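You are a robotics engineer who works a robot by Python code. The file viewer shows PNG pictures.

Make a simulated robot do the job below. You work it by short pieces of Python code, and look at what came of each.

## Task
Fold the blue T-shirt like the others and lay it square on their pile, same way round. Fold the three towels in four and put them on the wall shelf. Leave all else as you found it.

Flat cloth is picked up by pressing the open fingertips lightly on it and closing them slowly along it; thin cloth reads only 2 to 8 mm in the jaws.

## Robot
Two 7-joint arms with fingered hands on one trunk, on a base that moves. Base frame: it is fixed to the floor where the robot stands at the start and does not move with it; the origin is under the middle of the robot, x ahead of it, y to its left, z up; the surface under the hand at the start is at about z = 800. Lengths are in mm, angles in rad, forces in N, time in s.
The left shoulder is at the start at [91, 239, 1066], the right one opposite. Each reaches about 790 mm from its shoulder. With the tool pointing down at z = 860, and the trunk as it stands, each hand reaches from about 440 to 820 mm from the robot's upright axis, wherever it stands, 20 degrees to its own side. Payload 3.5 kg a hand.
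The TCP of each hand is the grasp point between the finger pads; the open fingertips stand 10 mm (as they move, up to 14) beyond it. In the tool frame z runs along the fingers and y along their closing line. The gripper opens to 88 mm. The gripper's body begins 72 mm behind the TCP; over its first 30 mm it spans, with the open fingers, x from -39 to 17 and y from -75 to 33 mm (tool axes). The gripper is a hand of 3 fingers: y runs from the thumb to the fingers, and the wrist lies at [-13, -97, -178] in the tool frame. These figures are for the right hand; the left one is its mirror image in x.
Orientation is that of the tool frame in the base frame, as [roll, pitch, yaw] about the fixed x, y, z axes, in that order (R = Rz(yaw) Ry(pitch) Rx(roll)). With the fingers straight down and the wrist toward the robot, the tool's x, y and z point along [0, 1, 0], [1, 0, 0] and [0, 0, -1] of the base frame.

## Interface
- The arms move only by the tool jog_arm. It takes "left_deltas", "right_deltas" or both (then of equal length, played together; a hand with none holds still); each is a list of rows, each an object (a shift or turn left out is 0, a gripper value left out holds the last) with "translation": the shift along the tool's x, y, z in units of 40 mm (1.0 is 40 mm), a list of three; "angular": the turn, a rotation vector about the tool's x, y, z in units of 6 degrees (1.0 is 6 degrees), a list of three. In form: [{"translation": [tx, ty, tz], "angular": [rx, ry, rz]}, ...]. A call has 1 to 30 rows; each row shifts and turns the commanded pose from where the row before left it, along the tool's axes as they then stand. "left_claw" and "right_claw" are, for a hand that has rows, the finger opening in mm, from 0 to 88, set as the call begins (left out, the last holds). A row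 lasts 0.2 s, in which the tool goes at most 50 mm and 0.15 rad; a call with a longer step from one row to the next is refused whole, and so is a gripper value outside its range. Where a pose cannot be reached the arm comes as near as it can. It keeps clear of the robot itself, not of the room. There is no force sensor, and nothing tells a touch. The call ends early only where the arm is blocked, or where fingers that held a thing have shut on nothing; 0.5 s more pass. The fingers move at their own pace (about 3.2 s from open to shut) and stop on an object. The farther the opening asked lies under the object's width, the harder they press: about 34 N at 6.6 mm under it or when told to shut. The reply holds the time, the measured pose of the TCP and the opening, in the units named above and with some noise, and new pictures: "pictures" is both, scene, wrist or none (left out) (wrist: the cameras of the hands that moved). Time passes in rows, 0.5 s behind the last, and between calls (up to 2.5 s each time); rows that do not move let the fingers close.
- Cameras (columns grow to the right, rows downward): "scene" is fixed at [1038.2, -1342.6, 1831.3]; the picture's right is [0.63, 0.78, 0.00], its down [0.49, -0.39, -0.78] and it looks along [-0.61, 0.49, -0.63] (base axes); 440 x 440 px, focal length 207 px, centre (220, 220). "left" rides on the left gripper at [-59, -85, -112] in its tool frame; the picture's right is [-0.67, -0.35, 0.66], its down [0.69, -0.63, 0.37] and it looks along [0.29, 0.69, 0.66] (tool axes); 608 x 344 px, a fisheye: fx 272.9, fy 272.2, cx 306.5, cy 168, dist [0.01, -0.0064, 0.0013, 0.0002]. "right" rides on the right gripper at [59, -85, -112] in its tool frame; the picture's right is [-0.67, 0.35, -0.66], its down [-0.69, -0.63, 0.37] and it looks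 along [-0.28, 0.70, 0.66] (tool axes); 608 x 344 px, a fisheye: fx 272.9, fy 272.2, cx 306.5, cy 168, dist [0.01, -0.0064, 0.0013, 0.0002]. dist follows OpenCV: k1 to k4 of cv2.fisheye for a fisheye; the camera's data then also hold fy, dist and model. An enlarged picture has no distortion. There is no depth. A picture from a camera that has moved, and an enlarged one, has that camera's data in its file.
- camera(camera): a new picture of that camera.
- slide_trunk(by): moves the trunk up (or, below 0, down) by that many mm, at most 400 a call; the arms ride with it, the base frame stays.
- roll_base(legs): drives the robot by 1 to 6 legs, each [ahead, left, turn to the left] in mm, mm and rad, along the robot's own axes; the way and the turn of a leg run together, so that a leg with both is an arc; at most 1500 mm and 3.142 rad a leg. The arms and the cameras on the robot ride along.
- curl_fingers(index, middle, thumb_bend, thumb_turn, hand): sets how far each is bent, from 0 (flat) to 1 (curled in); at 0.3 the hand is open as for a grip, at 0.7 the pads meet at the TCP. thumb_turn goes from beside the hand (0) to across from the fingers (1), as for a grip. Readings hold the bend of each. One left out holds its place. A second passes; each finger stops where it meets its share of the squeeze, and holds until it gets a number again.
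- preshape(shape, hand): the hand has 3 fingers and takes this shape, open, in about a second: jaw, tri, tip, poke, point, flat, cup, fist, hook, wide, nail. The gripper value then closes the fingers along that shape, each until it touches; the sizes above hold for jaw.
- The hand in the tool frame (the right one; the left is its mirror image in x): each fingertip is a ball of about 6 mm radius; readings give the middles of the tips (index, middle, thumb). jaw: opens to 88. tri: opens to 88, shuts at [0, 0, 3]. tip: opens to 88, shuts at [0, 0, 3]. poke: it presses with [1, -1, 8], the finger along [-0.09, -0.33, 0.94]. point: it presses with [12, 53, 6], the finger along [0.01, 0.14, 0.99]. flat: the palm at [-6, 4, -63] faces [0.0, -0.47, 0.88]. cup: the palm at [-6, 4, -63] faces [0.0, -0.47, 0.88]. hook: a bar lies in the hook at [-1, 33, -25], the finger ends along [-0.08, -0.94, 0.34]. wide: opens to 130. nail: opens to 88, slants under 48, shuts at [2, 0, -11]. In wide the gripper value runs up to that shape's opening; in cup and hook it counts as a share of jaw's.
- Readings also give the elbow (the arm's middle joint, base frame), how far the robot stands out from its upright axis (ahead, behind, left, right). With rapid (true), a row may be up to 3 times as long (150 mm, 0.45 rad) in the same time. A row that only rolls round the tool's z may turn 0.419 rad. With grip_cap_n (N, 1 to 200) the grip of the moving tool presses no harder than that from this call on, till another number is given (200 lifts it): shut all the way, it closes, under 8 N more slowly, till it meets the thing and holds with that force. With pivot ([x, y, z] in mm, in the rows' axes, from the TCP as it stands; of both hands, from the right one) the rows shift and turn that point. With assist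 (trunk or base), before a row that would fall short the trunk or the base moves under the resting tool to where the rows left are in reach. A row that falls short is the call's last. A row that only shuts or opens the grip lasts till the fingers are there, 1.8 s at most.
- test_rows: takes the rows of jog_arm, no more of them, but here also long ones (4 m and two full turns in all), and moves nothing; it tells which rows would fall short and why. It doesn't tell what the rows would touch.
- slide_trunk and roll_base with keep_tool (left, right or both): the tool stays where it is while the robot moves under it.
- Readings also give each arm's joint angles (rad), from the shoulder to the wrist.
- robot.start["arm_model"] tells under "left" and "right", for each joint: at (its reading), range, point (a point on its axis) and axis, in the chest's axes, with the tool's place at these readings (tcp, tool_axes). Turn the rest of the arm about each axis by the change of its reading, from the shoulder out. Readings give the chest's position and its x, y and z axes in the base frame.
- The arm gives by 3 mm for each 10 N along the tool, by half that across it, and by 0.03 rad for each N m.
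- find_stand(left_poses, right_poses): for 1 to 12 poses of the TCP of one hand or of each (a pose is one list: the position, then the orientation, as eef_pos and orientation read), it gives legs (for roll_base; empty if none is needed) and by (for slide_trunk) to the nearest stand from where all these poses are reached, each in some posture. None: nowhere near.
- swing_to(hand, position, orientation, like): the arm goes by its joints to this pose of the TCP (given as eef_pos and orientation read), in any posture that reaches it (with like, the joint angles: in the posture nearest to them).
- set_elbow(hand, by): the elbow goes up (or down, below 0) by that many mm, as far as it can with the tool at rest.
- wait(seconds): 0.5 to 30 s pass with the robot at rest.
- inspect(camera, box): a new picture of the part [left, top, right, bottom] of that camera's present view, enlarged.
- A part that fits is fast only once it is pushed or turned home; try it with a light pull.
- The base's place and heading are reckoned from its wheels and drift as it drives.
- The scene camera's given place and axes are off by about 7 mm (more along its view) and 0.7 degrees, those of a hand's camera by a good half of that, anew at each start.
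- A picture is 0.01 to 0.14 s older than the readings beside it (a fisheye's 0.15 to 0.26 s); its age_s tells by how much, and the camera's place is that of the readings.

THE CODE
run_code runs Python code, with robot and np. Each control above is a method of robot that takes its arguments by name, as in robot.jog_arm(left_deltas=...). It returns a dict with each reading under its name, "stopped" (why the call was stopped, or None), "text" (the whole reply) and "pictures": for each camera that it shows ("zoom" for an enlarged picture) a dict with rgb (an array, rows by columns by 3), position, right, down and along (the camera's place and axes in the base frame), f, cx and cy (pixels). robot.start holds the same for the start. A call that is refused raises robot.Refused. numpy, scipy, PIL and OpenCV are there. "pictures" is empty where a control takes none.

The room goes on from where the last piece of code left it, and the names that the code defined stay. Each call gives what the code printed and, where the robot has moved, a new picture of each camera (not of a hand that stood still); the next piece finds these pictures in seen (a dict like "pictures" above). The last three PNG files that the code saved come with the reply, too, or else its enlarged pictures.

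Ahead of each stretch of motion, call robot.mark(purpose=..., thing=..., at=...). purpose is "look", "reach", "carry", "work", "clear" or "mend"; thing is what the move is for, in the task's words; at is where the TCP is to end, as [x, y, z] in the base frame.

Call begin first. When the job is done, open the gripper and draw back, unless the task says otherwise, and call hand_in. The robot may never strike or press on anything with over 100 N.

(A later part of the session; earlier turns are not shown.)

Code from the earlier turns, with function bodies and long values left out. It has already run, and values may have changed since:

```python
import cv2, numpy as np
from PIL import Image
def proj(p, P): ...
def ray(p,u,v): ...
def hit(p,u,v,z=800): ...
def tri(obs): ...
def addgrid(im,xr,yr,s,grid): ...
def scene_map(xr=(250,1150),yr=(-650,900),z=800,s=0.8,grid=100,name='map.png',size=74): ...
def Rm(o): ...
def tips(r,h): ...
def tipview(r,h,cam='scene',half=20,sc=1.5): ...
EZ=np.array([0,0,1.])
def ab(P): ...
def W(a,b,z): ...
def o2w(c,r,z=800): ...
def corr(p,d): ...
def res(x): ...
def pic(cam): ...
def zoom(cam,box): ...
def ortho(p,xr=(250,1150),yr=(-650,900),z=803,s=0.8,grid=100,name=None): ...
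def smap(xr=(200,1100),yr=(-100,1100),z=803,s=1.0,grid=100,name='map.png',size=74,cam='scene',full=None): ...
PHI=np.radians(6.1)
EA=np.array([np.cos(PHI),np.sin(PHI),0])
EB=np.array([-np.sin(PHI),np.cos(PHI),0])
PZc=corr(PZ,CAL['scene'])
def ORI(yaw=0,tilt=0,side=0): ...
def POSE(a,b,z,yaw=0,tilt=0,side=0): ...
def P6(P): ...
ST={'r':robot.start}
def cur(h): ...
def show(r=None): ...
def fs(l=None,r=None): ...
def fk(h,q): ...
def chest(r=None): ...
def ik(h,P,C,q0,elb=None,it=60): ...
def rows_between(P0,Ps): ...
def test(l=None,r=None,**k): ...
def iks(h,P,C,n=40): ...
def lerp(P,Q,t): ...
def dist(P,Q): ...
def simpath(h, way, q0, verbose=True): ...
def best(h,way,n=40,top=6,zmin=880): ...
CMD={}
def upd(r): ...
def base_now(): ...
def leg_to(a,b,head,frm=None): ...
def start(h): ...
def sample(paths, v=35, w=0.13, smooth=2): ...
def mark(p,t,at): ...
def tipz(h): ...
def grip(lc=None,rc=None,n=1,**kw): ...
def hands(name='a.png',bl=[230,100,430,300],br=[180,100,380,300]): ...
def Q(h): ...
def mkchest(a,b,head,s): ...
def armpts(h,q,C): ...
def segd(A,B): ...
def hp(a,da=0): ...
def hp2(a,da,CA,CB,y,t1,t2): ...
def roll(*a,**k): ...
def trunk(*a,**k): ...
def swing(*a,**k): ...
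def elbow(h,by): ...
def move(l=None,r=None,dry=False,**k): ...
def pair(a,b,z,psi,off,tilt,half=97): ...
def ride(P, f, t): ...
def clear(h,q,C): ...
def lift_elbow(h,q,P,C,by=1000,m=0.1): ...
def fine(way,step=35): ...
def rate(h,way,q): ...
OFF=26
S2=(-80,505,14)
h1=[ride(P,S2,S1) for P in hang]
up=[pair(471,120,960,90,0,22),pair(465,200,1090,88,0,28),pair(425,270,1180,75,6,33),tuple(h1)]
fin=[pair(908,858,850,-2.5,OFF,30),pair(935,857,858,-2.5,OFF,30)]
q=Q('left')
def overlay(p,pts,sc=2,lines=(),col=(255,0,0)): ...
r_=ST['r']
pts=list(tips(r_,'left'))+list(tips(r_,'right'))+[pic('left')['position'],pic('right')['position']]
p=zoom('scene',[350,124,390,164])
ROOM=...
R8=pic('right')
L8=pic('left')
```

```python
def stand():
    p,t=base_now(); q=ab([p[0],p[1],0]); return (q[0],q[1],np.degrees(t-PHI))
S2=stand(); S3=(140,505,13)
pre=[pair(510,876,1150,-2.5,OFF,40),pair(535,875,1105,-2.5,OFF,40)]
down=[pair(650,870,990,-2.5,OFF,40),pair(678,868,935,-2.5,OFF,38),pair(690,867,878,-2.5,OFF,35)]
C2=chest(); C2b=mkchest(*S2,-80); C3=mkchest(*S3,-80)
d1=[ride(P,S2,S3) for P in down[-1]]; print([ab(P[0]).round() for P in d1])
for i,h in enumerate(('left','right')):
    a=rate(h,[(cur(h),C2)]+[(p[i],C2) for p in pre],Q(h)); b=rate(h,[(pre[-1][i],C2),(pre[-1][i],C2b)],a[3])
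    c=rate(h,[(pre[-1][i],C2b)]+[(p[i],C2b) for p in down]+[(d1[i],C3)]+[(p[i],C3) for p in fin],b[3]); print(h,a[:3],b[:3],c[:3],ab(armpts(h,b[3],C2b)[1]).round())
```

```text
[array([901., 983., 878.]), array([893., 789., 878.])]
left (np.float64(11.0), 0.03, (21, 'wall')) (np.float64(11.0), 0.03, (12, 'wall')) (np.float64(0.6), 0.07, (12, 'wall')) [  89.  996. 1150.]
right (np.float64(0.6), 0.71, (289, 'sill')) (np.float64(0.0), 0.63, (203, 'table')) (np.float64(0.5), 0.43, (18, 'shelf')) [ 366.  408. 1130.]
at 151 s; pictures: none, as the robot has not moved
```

```python
for t1,t2,t3 in ((30,30,33),(25,25,30),(30,33,35)):
    pre=[pair(510,872,1150,-2.5,OFF,t1+3),pair(538,872,1105,-2.5,OFF,t1)]
    down=[pair(650,868,990,-2.5,OFF,t2),pair(678,866,935,-2.5,OFF,t3),pair(690,865,876,-2.5,OFF,34)]
    S3=(140,485,13); C3=mkchest(*S3,-80); d1=[ride(P,S2,S3) for P in down[-1]]
    for i,h in enumerate(('left','right')):
        a=rate(h,[(cur(h),C2)]+[(p[i],C2) for p in pre],Q(h)); b=rate(h,[(pre[-1][i],C2),(pre[-1][i],C2b)],a[3])
        c=rate(h,[(pre[-1][i],C2b)]+[(p[i],C2b) for p in down],b[3]); d=rate(h,[(down[-1][i],C2b),(d1[i],C3)]+[(p[i],C3) for p in fin],c[3]); print(t1,h,a[:3],b[:3],c[:3],d[:3],ab(armpts(h,b[3],C2b)[1]).round())
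```

```text
30 left (np.float64(0.1), 0.16, (56, 'wall')) (np.float64(0.1), 0.04, (59, 'wall')) (np.float64(0.5), 0.04, (49, 'sill')) (np.float64(0.5), 0.16, (17, 'shelf')) [  94.  949. 1212.]
30 right (np.float64(0.1), 0.7, (293, 'wall')) (np.float64(0.0), 0.6, (204, 'table')) (np.float64(0.6), 0.6, (96, 'table')) (np.float64(8.2), 0.11, (17, 'shelf')) [ 358.  418. 1137.]
25 left (np.float64(0.1), 0.12, (61, 'wall')) (np.float64(0.1), 0.05, (66, 'wall')) (np.float64(0.5), 0.05, (47, 'sill')) (np.float64(0.6), 0.17, (16, 'shelf')) [ 102.  942. 1216.]
25 right (np.float64(0.1), 0.68, (289, 'wall')) (np.float64(0.1), 0.58, (204, 'table')) (np.float64(0.6), 0.58, (96, 'table')) (np.float64(8.2), 0.11, (17, 'shelf')) [ 351.  427. 1139.]
30 left (np.float64(0.1), 0.16, (56, 'wall')) (np.float64(0.1), 0.04, (59, 'wall')) (np.float64(0.6), 0.04, (50, 'sill')) (np.float64(0.5), 0.16, (17, 'shelf')) [  94.  949. 1212.]
30 right (np.float64(0.1), 0.7, (293, 'wall')) (np.float64(0.0), 0.6, (204, 'table')) (np.float64(0.5), 0.6, (96, 'table')) (np.float64(8.2), 0.11, (17, 'shelf')) [ 358.  418. 1137.]
at 151 s; pictures: none, as the robot has not moved
```

```python
pre=[pair(510,872,1150,-2.5,OFF,33),pair(538,872,1105,-2.5,OFF,30)]
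down=[pair(650,868,990,-2.5,OFF,30),pair(678,866,935,-2.5,OFF,33),pair(690,865,876,-2.5,OFF,34)]
move([p[0] for p in pre],[p[1] for p in pre],v=22,force=True)
trunk(-122,keep_tool='both'); show()
for i,h in enumerate(('left','right')): print(h,rate(h,[(cur(h),chest())]+[(p[i],chest()) for p in down],Q(h))[:3])
p=zoom('scene',[300,120,420,240]); Image.fromarray(cv2.resize(p['rgb'],None,fx=2,fy=2,interpolation=cv2.INTER_CUBIC)).save('b.png')
```

```text
left tcp [ 541.5  966.  1106.6] zdir [ 0.47  0.2  -0.86] ydir [0.79 0.34 0.51] w 0.0 elbow [  95.  974. 1177.] q [2.83, 1.43, -2.17, 1.61, -2.2, 1.0, -2.32]
right tcp [ 533.8  773.7 1106.7] zdir [ 0.46  0.2  -0.86] ydir [0.79 0.34 0.5 ] w 0.0 elbow [ 362.  414. 1136.] q [2.41, 0.41, -1.23, 1.2, 1.37, -1.6, 1.68]
base [-68. 487.] 12.9 chest [ 14. 507. 984.] bow 21.3 trunk [-79.0, 376.0] t 155.6 stopped None
left (np.float64(0.6), 0.13, (33, 'wall'))
right (np.float64(0.6), 0.56, (96, 'table'))
at 156 s; pictures: scene, right, left, b.png
```

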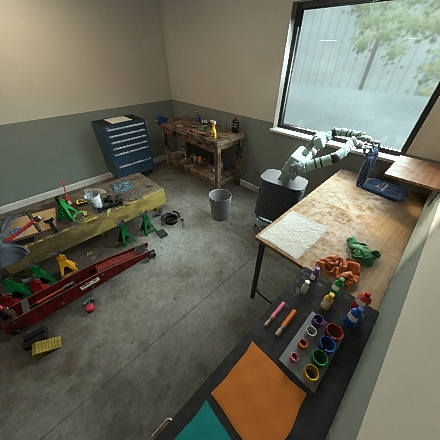

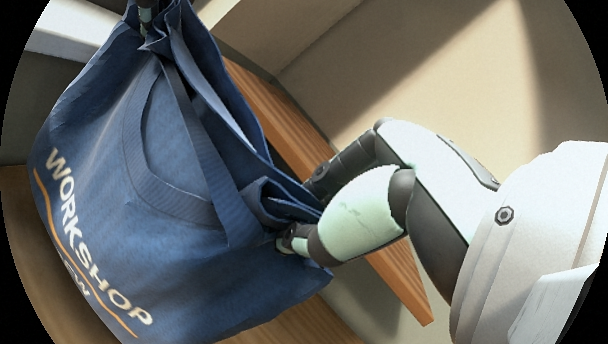

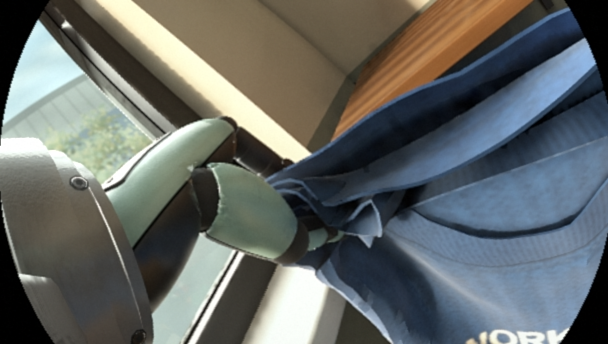

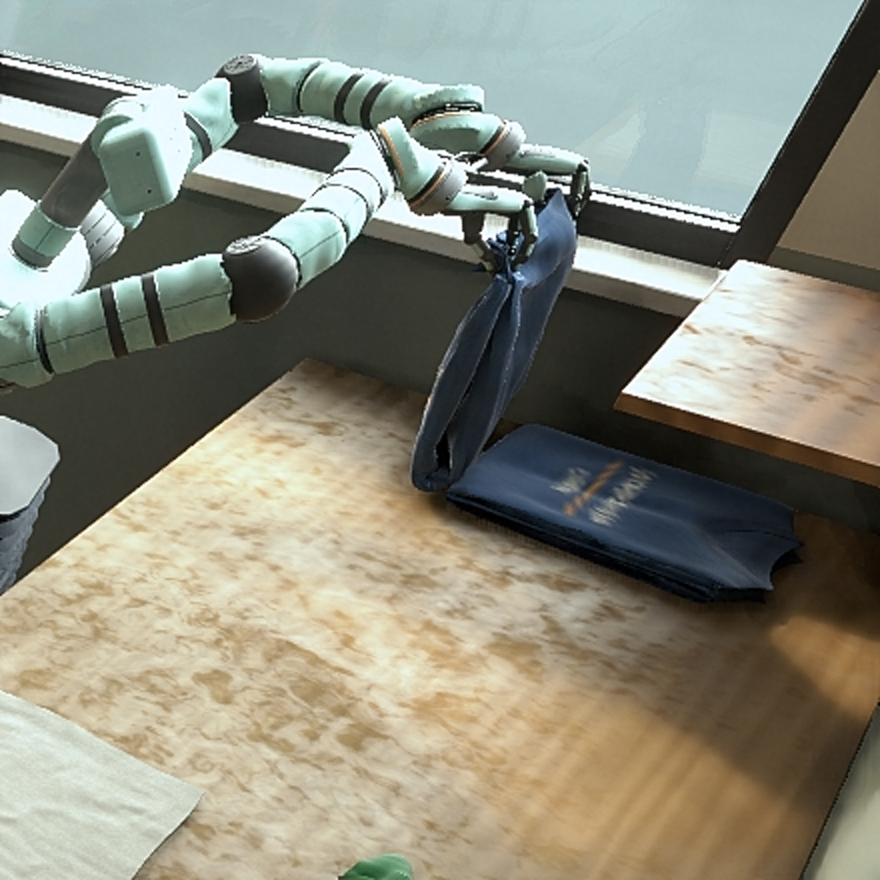

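```python
dn=[pair(570,871,1060,-2.5,OFF,30)]+down
move([p[0] for p in dn],[p[1] for p in dn],v=20,force=True); show()
p=zoom('scene',[320,140,420,240]); Image.fromarray(cv2.resize(p['rgb'],None,fx=2,fy=2,interpolation=cv2.INTER_CUBIC)).save('b.png')
```

```text
left elbow risk [ 100.  975. 1176.]
left elbow risk [ 130.  970. 1166.]
left tcp [693.1 960.8 874.6] zdir [ 0.5   0.22 -0.84] ydir [0.77 0.33 0.55] w 0.0 elbow [ 246.  935. 1056.] q [2.08, 1.01, -1.94, 1.16, -2.74, 0.69, -1.65]
right tcp [685.3 767.9 874.2] zdir [ 0.51  0.22 -0.83] ydir [0.76 0.33 0.55] w 0.0 elbow [397. 424. 992.] q [1.99, 0.29, -1.41, 0.88, 0.74, -0.97, 1.62]
base [-68. 487.] 12.9 chest [ 15. 507. 982.] bow 21.5 trunk [-79.0, 376.0] t 160.4 stopped None
at 161 s; pictures: scene, right, left, b.png
```

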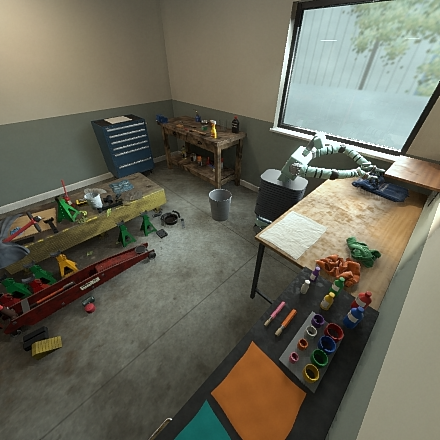

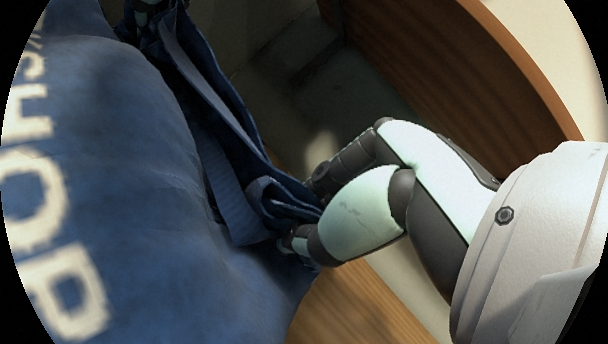

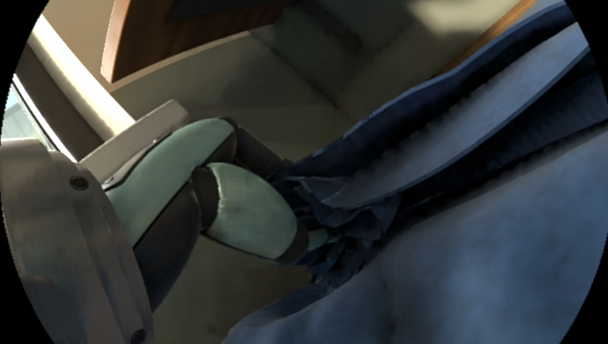

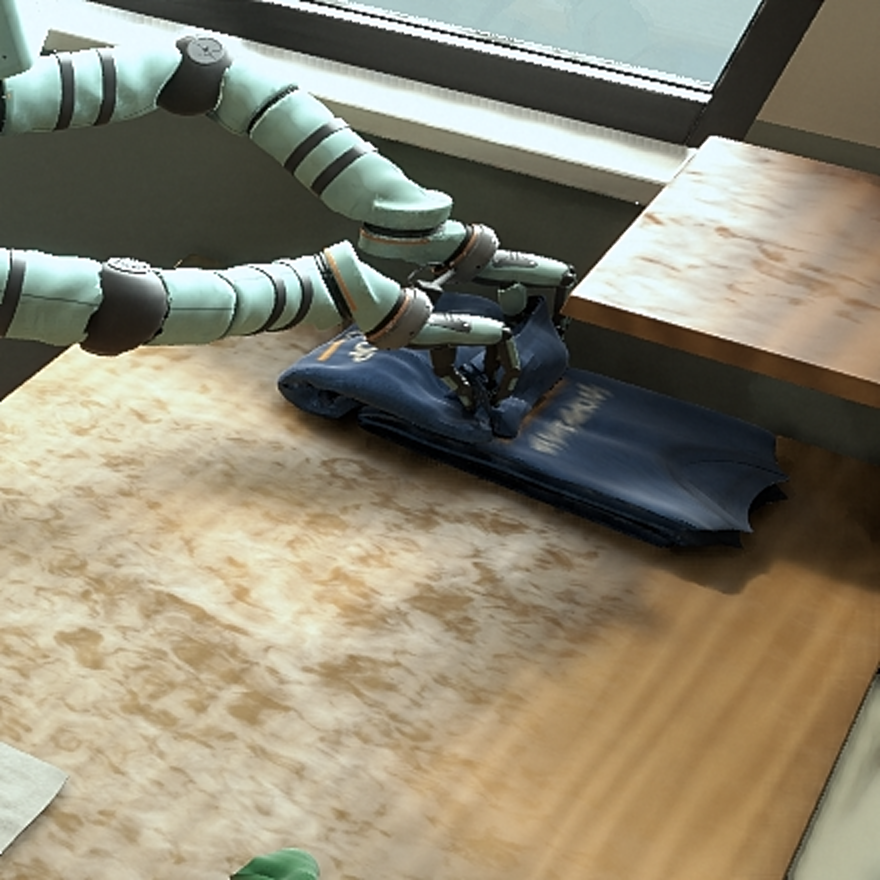

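```python
S2=stand()
roll((S2[0]+196,S2[1]-4,S2[2])); show()
p=zoom('scene',[345,150,435,240]); Image.fromarray(cv2.resize(p['rgb'],None,fx=2.4,fy=2.4,interpolation=cv2.INTER_CUBIC)).save('b.png')
smap((450,1050),(600,1150),845,1.4,50,name='a.png');
```

```text
left tcp [888.1 957.6 874.6] zdir [ 0.51  0.22 -0.83] ydir [0.77 0.33 0.55] w 0.0 elbow [ 441.  932. 1056.] q [2.08, 1.01, -1.94, 1.17, -2.74, 0.7, -1.64]
right tcp [880.6 764.9 874.4] zdir [ 0.51  0.22 -0.83] ydir [0.76 0.33 0.55] w 0.0 elbow [593. 420. 992.] q [1.99, 0.29, -1.41, 0.88, 0.74, -0.98, 1.62]
base [125. 486.] 13.4 chest [211. 503. 982.] bow 21.5 trunk [-78.0, 376.0] t 164.3 stopped None
at 166 s; pictures: scene, right, left, b.png, a.png
```

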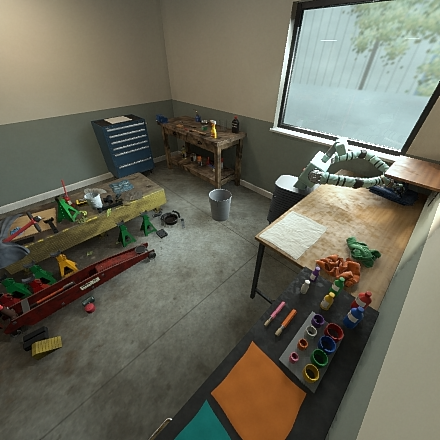

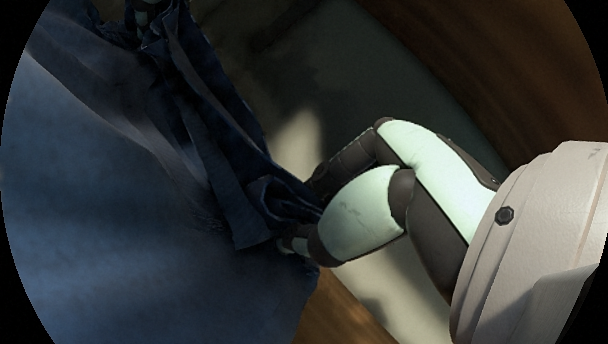

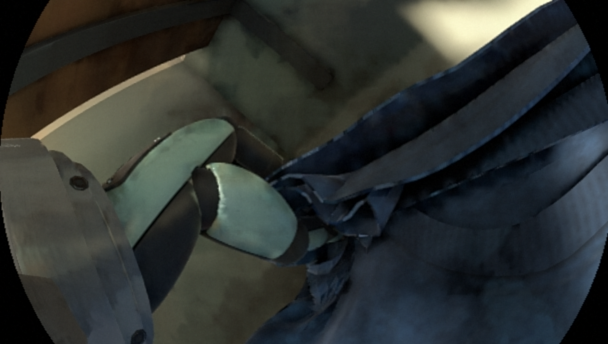

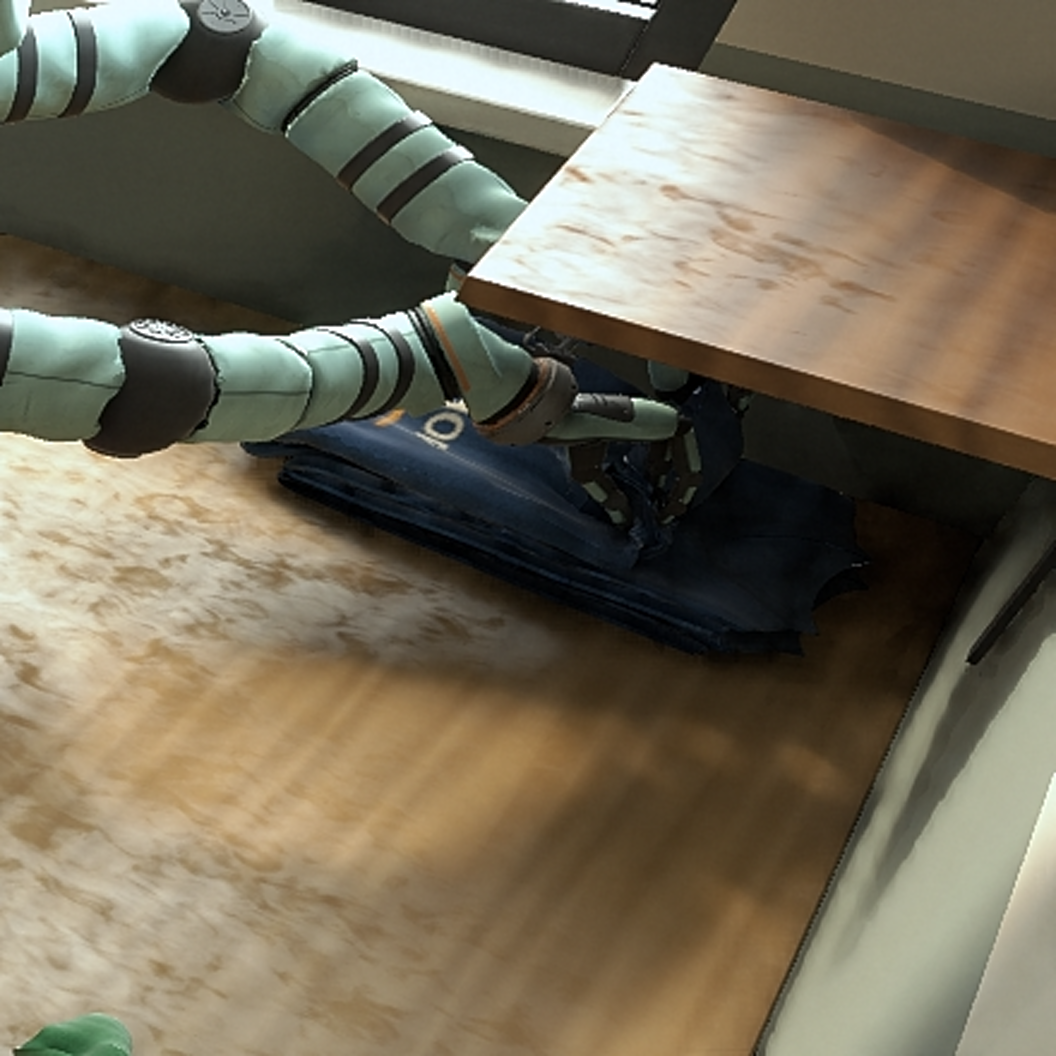

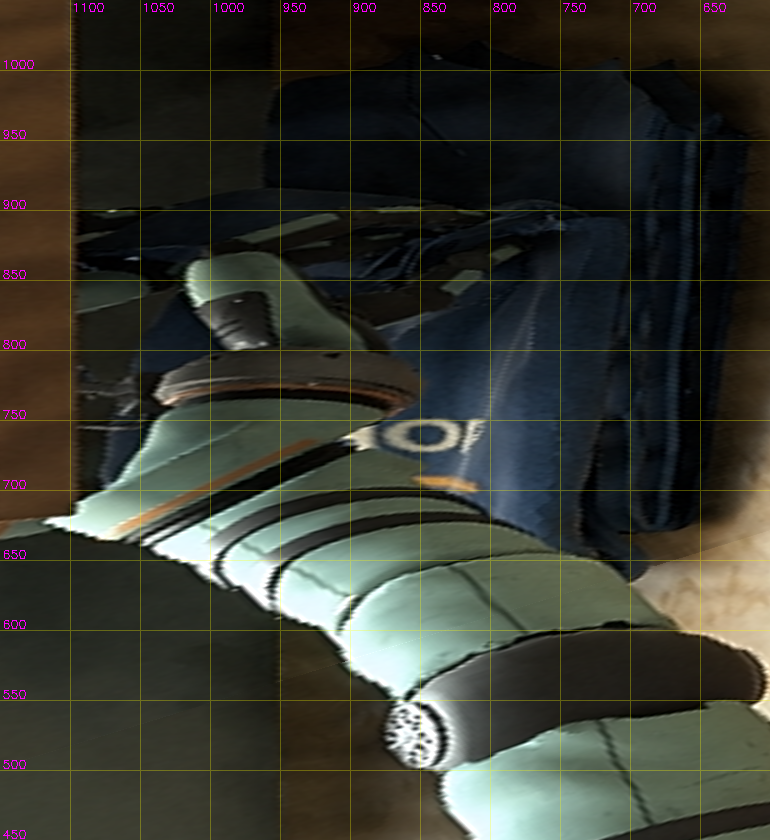

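```python
def gam(im,g=0.55): return (255*(im/255.)**g).astype(np.uint8)
p=zoom('scene',[360,172,424,236]); PZ2=p
Image.fromarray(gam(cv2.resize(p['rgb'],None,fx=2.6,fy=2.6,interpolation=cv2.INTER_CUBIC))[:760]).save('b.png')
a_=gam(ortho(PZc,(520,1080),(660,1080),826,1.2,50)); b_=gam(ortho(p,(520,1080),(660,1080),826,1.2,50))
Image.fromarray(np.hstack([a_,b_])).save('a.png')
R9=pic('right'); L9=pic('left')
Image.fromarray(gam(np.vstack([cv2.resize(x['rgb'],None,fx=1.8,fy=1.8,interpolation=cv2.INTER_CUBIC) for x in (L9,R9)]))).save('c.png')
```

```text
at 169 s; pictures: b.png, a.png, c.png
```

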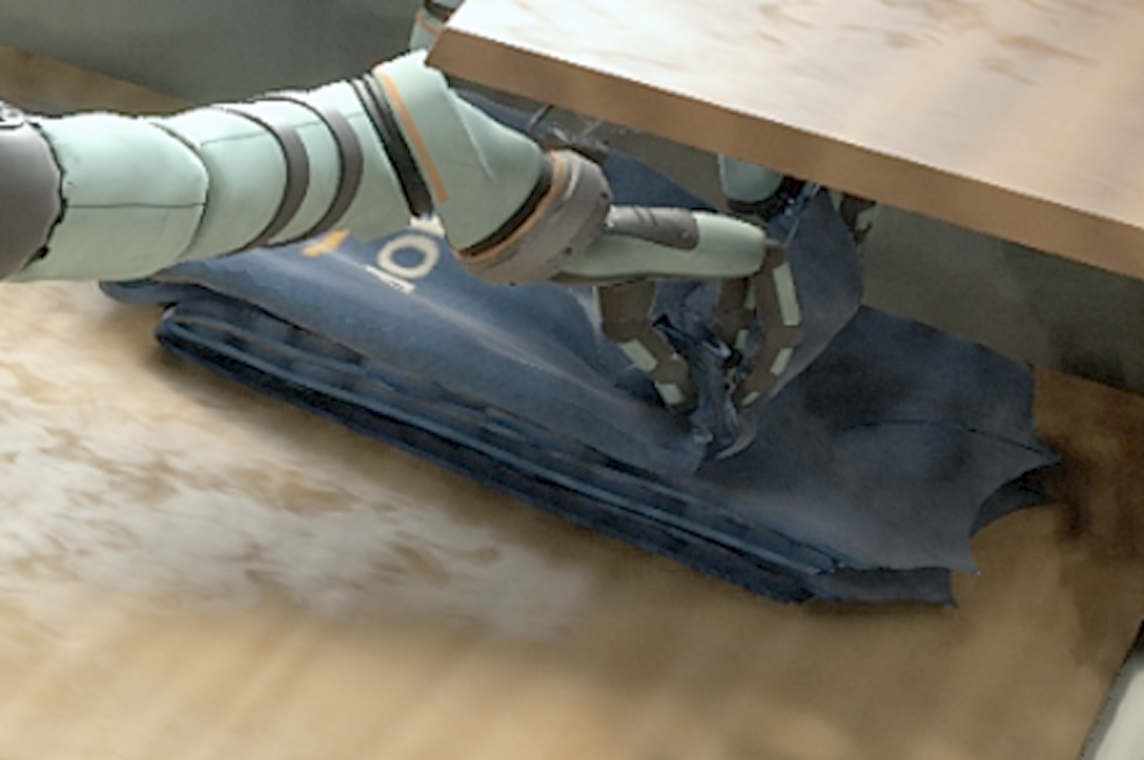

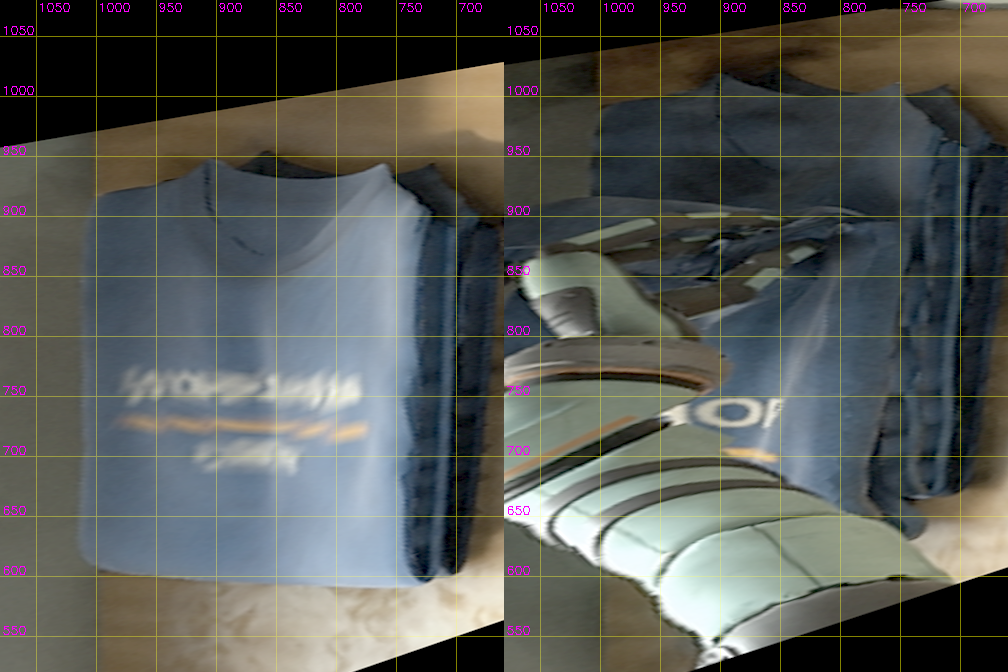

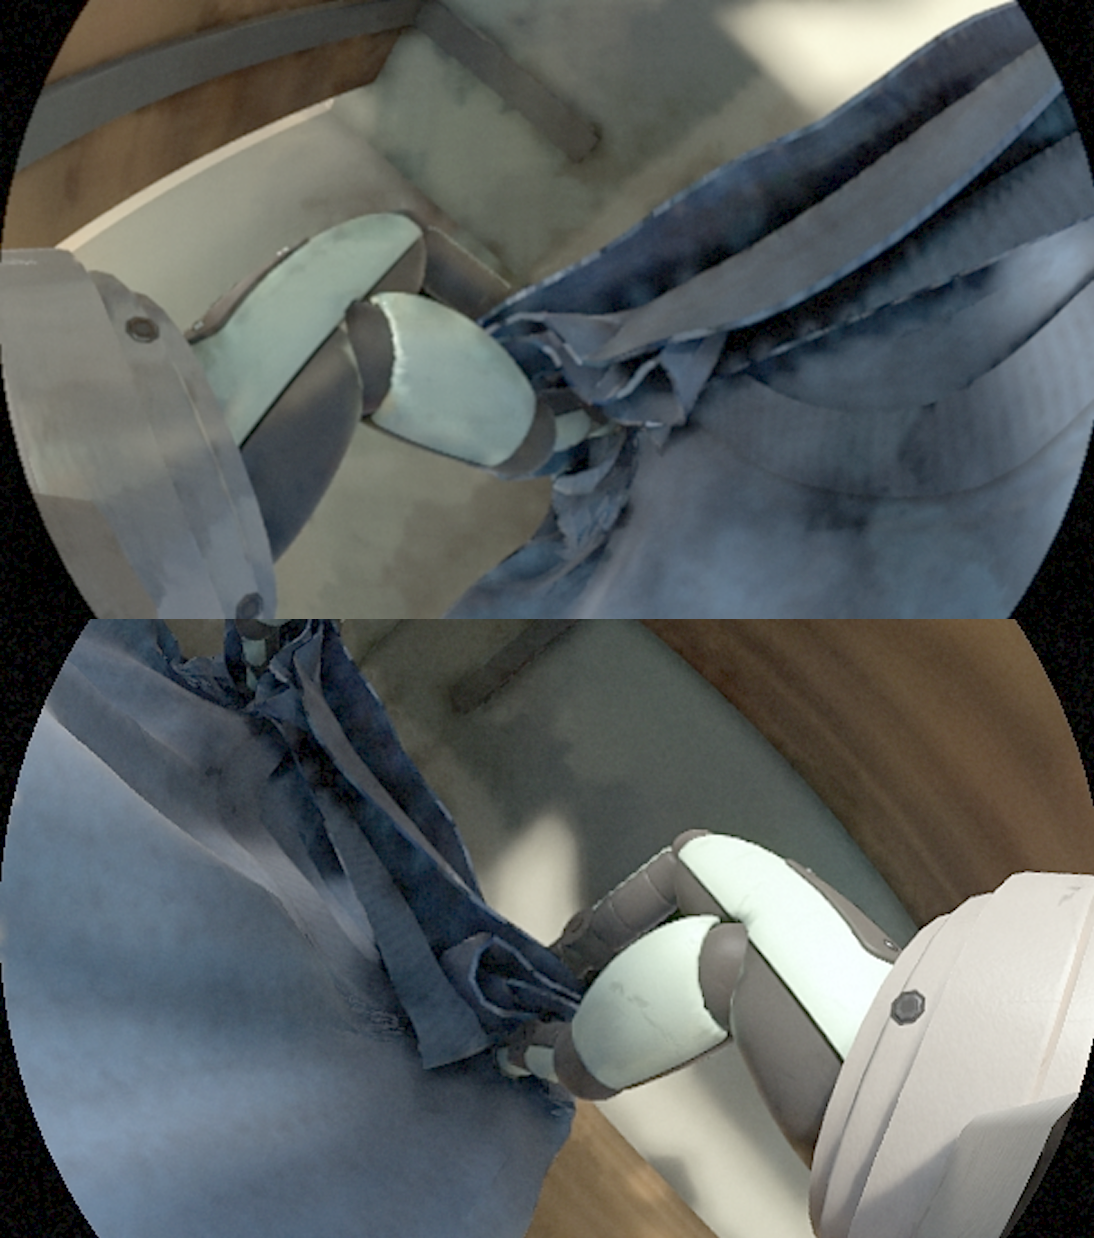

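```python
mark('mend','pile of T-shirts',POSE(800,765,850))
pl,pr=cur('left'),cur('right')
def dz(P,d,da=0,db=0): return (P[0]+EZ*d+EA*da+EB*db,P[1])
move([dz(pl,-20,8)],[dz(pr,-20,8)],v=7,force=True)
print([round(float(cur(h)[0][2]-CMD[h][0][2]),1) for h in ('left','right')],tipz('left'),tipz('right'))
```

```text
[1.3, 1.3] [[903.6, 954.0, 855.1], [892.1, 965.8, 853.5], [891.7, 950.1, 848.6]] [[889.3, 771.0, 853.1], [899.3, 758.4, 854.0], [881.9, 758.2, 845.7]]
at 171 s; pictures: scene, right, left
```

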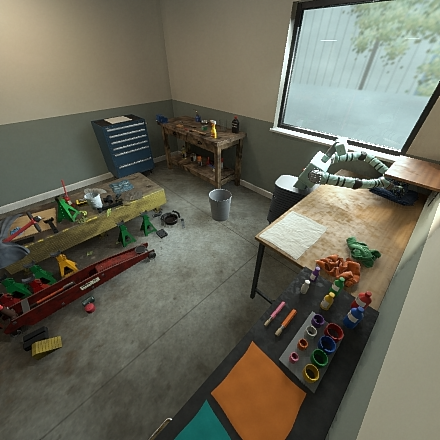

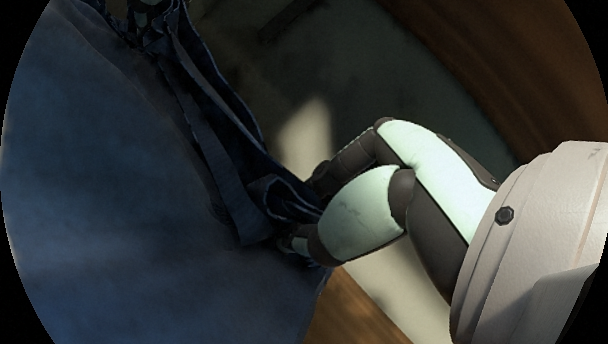

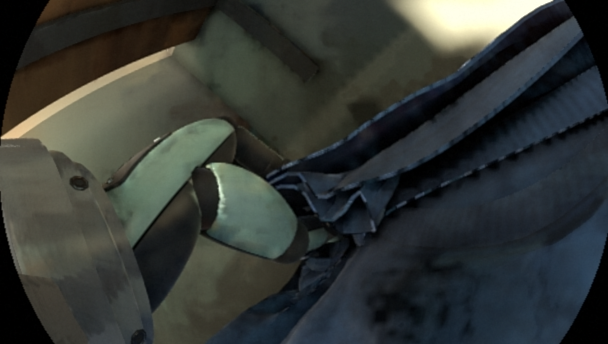

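```python
for i in range(3):
    z0=[cur(h)[0][2] for h in ('left','right')]
    d=[CMD[h][0][2]-cur(h)[0][2] for h in ('left','right')]
    need=[-4 if x>-3.5 else 0 for x in d]
    if not any(need): break
    move([dz(CMD['left'],need[0])],[dz(CMD['right'],need[1])],v=4,force=True)
    print([round(float(cur(h)[0][2]-CMD[h][0][2]),1) for h in ('left','right')],[round(float(cur(h)[0][2]),1) for h in ('left','right')])
```

```text
[1.9, 1.7] [852.5, 852.1]
[2.5, 2.1] [849.1, 848.5]
[3.7, 3.1] [846.3, 845.5]
at 173 s; pictures: scene, right, left
```

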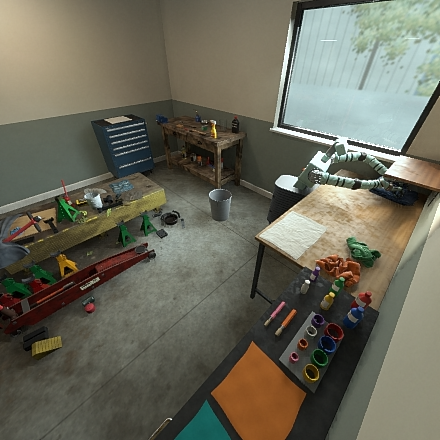

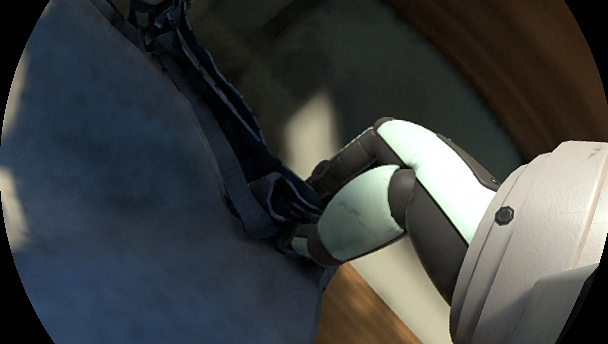

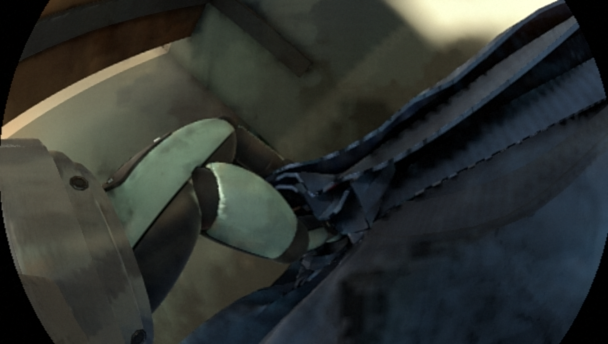

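```python
S=stand(); roll((S[0]-80,S[1]+2,S[2])); show()
p=zoom('scene',[356,172,420,236])
Image.fromarray(gam(cv2.resize(p['rgb'],None,fx=2.6,fy=2.6,interpolation=cv2.INTER_CUBIC))[:760]).save('b.png')
a_=gam(ortho(PZc,(500,1080),(660,1080),826,1.2,50)); b_=gam(ortho(p,(500,1080),(660,1080),826,1.2,50))
Image.fromarray(np.hstack([a_,b_])).save('a.png')
```

```text
left tcp [817.7 957.7 845.1] zdir [ 0.51  0.22 -0.83] ydir [0.76 0.33 0.55] w 0.0 elbow [ 373.  928. 1034.] q [2.0, 0.96, -1.92, 1.09, -2.8, 0.67, -1.58]
right tcp [810.2 765.8 843.9] zdir [ 0.51  0.22 -0.83] ydir [0.76 0.33 0.55] w 0.0 elbow [510. 431. 974.] q [1.94, 0.24, -1.43, 0.78, 0.67, -0.9, 1.62]
base [ 50. 485.] 13.1 chest [131. 505. 982.] bow 21.5 trunk [-78.0, 376.0] t 176.2 stopped None
at 176 s; pictures: scene, right, left, b.png, a.png
```

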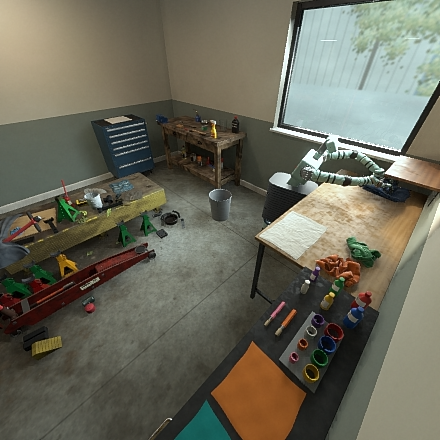

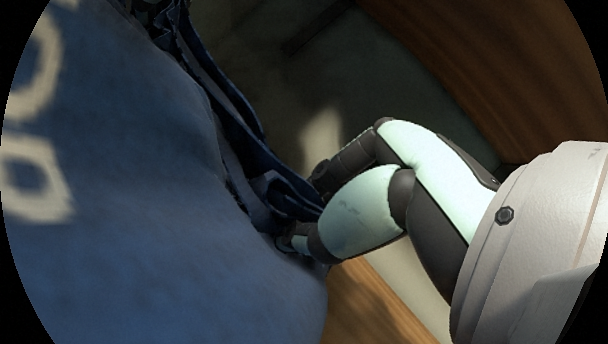

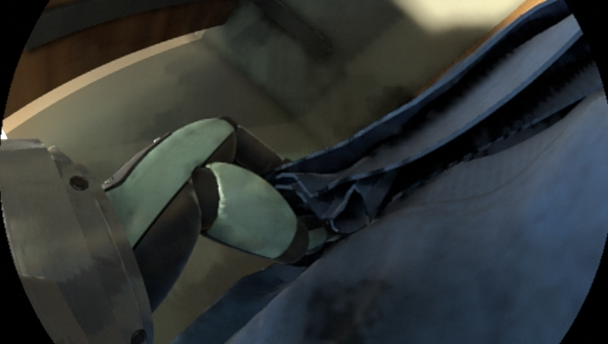

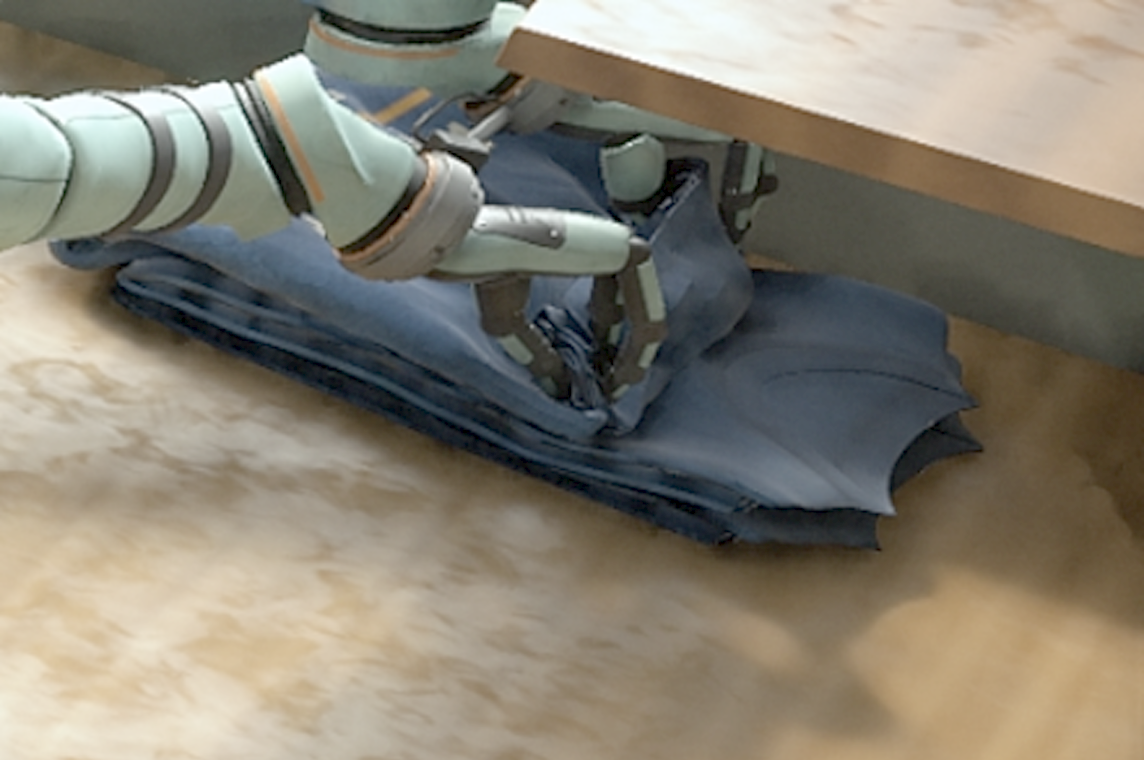

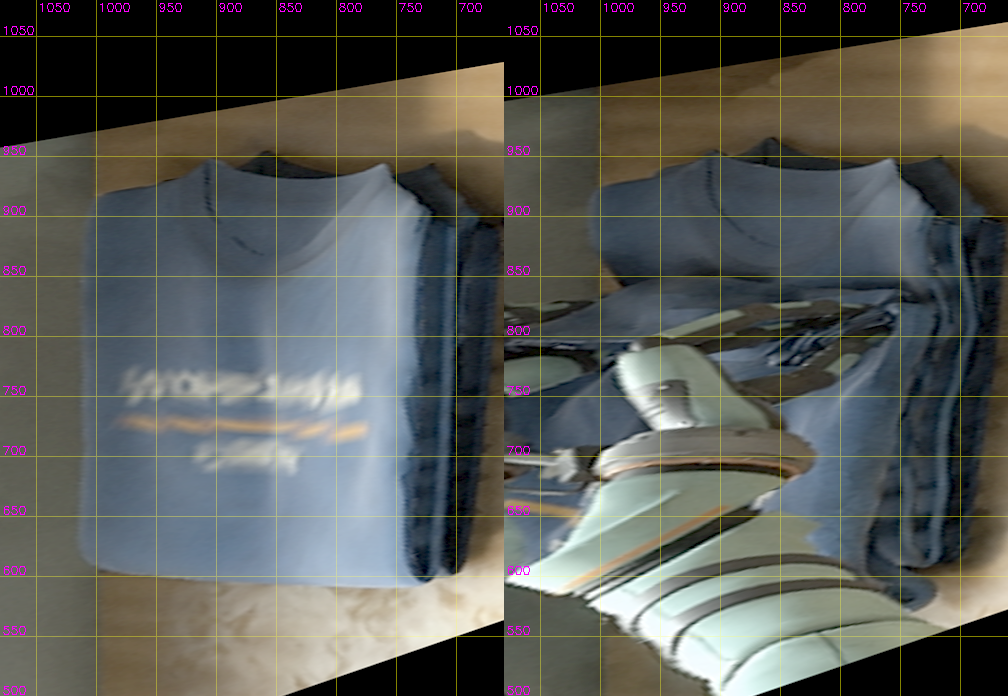

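```python
mark('carry','blue T-shirt',POSE(900,762,850))
def pilepics():
    p=zoom('scene',[356,172,420,236])
    Image.fromarray(gam(cv2.resize(p['rgb'],None,fx=2.6,fy=2.6,interpolation=cv2.INTER_CUBIC))[:760]).save('b.png')
    a_=gam(ortho(PZc,(500,1080),(660,1080),826,1.2,50)); b_=gam(ortho(p,(500,1080),(660,1080),826,1.2,50))
    Image.fromarray(np.hstack([a_,b_])).save('a.png')
w=[pair(815,862,900,-2.5,OFF,36),pair(835,861,900,-2.5,OFF,38)]
for i,h in enumerate(('left','right')): print(h,rate(h,[(cur(h),chest())]+[(p[i],chest()) for p in w],Q(h))[:3])
move([p[0] for p in w],[p[1] for p in w],v=12,force=True); show(); pilepics()
```

```text
left (np.float64(0.1), 0.07, (28, 'shelf'))
right (np.float64(0.6), 0.63, (27, 'shelf'))
left tcp [839.3 958.3 899.8] zdir [ 0.57  0.25 -0.79] ydir [0.72 0.32 0.62] w 0.0 elbow [ 378.  916. 1048.] q [2.06, 0.93, -1.9, 1.0, -2.76, 0.65, -1.64]
right tcp [829.9 764.8 899.5] zdir [ 0.57  0.25 -0.79] ydir [0.72 0.32 0.62] w 0.0 elbow [510. 431. 994.] q [2.0, 0.26, -1.38, 0.74, 0.65, -0.86, 1.56]
base [ 50. 485.] 13.1 chest [133. 505. 982.] bow 21.6 trunk [-78.0, 376.0] t 178.8 stopped None
at 179 s; pictures: scene, right, left, b.png, a.png
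```

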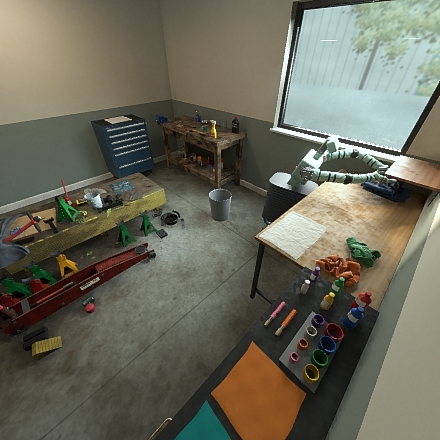

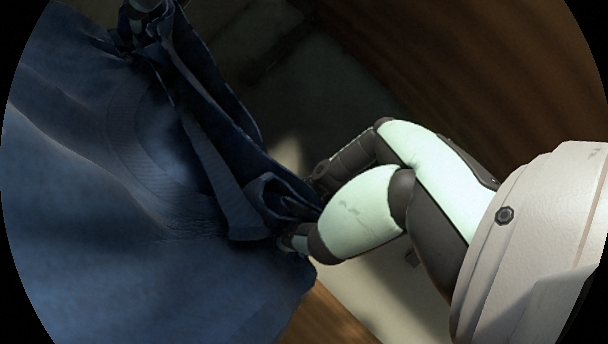

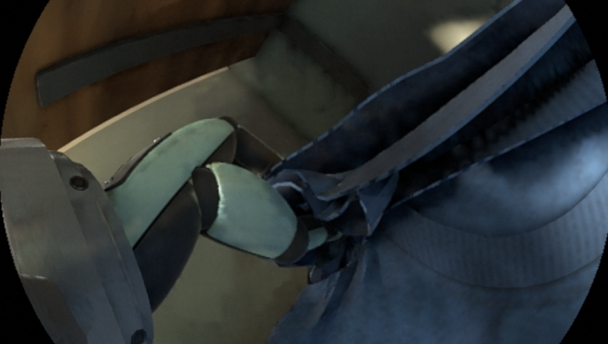

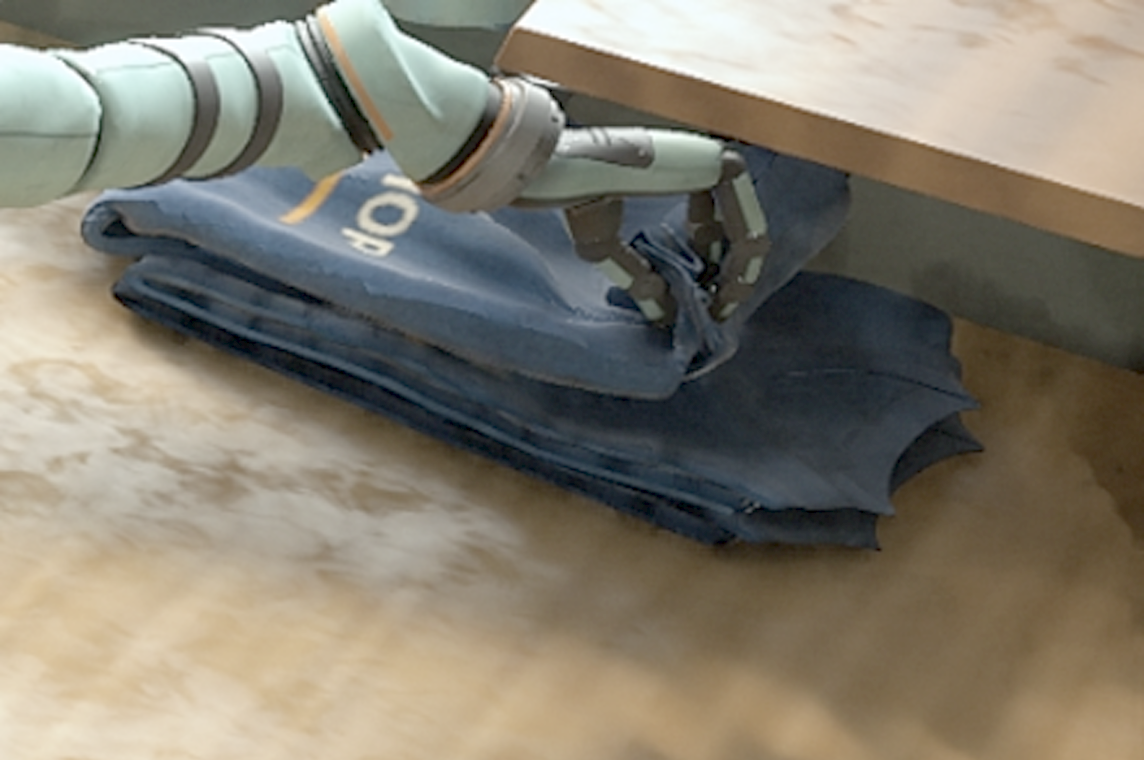

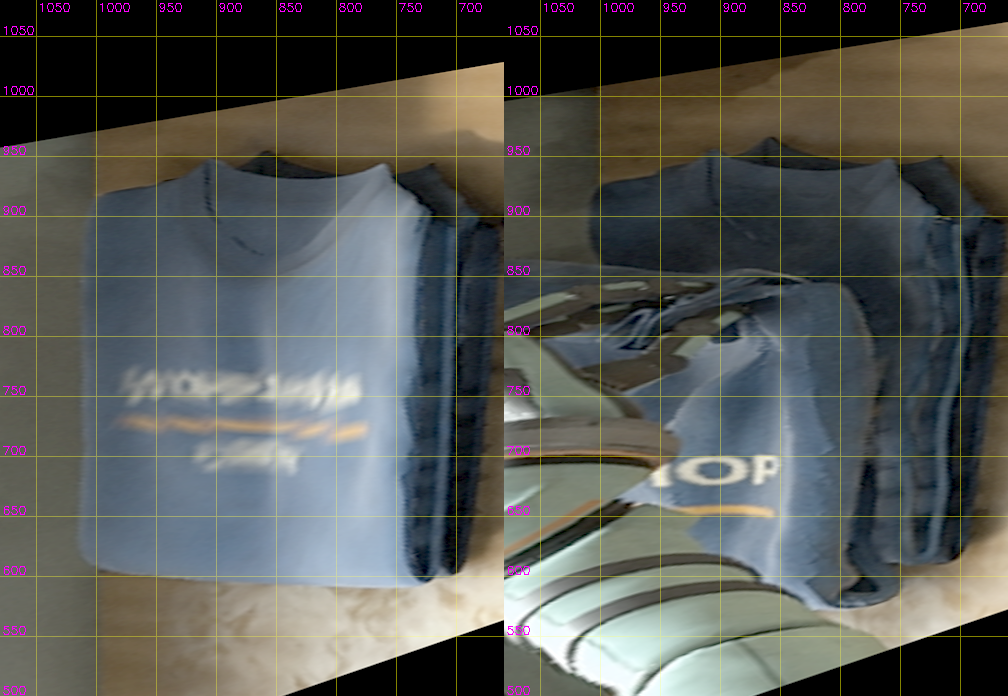

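```python
S=stand()
w=[pair(828,861,884,-2.5,OFF,36)]
move([p[0] for p in w],[p[1] for p in w],v=10,force=True)
roll((S[0]+50,S[1]-1,S[2])); show(); pilepics()
```

```text
left tcp [881.2 957.6 884.6] zdir [ 0.54  0.24 -0.81] ydir [0.74 0.32 0.59] w 0.0 elbow [ 425.  920. 1047.] q [2.05, 0.95, -1.91, 1.05, -2.76, 0.66, -1.64]
right tcp [872.7 763.5 884.2] zdir [ 0.54  0.23 -0.81] ydir [0.74 0.32 0.58] w 0.0 elbow [561. 429. 988.] q [1.98, 0.26, -1.37, 0.77, 0.68, -0.89, 1.56]
base [ 95. 484.] 13.1 chest [183. 505. 982.] bow 21.6 trunk [-78.0, 376.0] t 181.3 stopped None
at 182 s; pictures: scene, right, left, b.png, a.png
```

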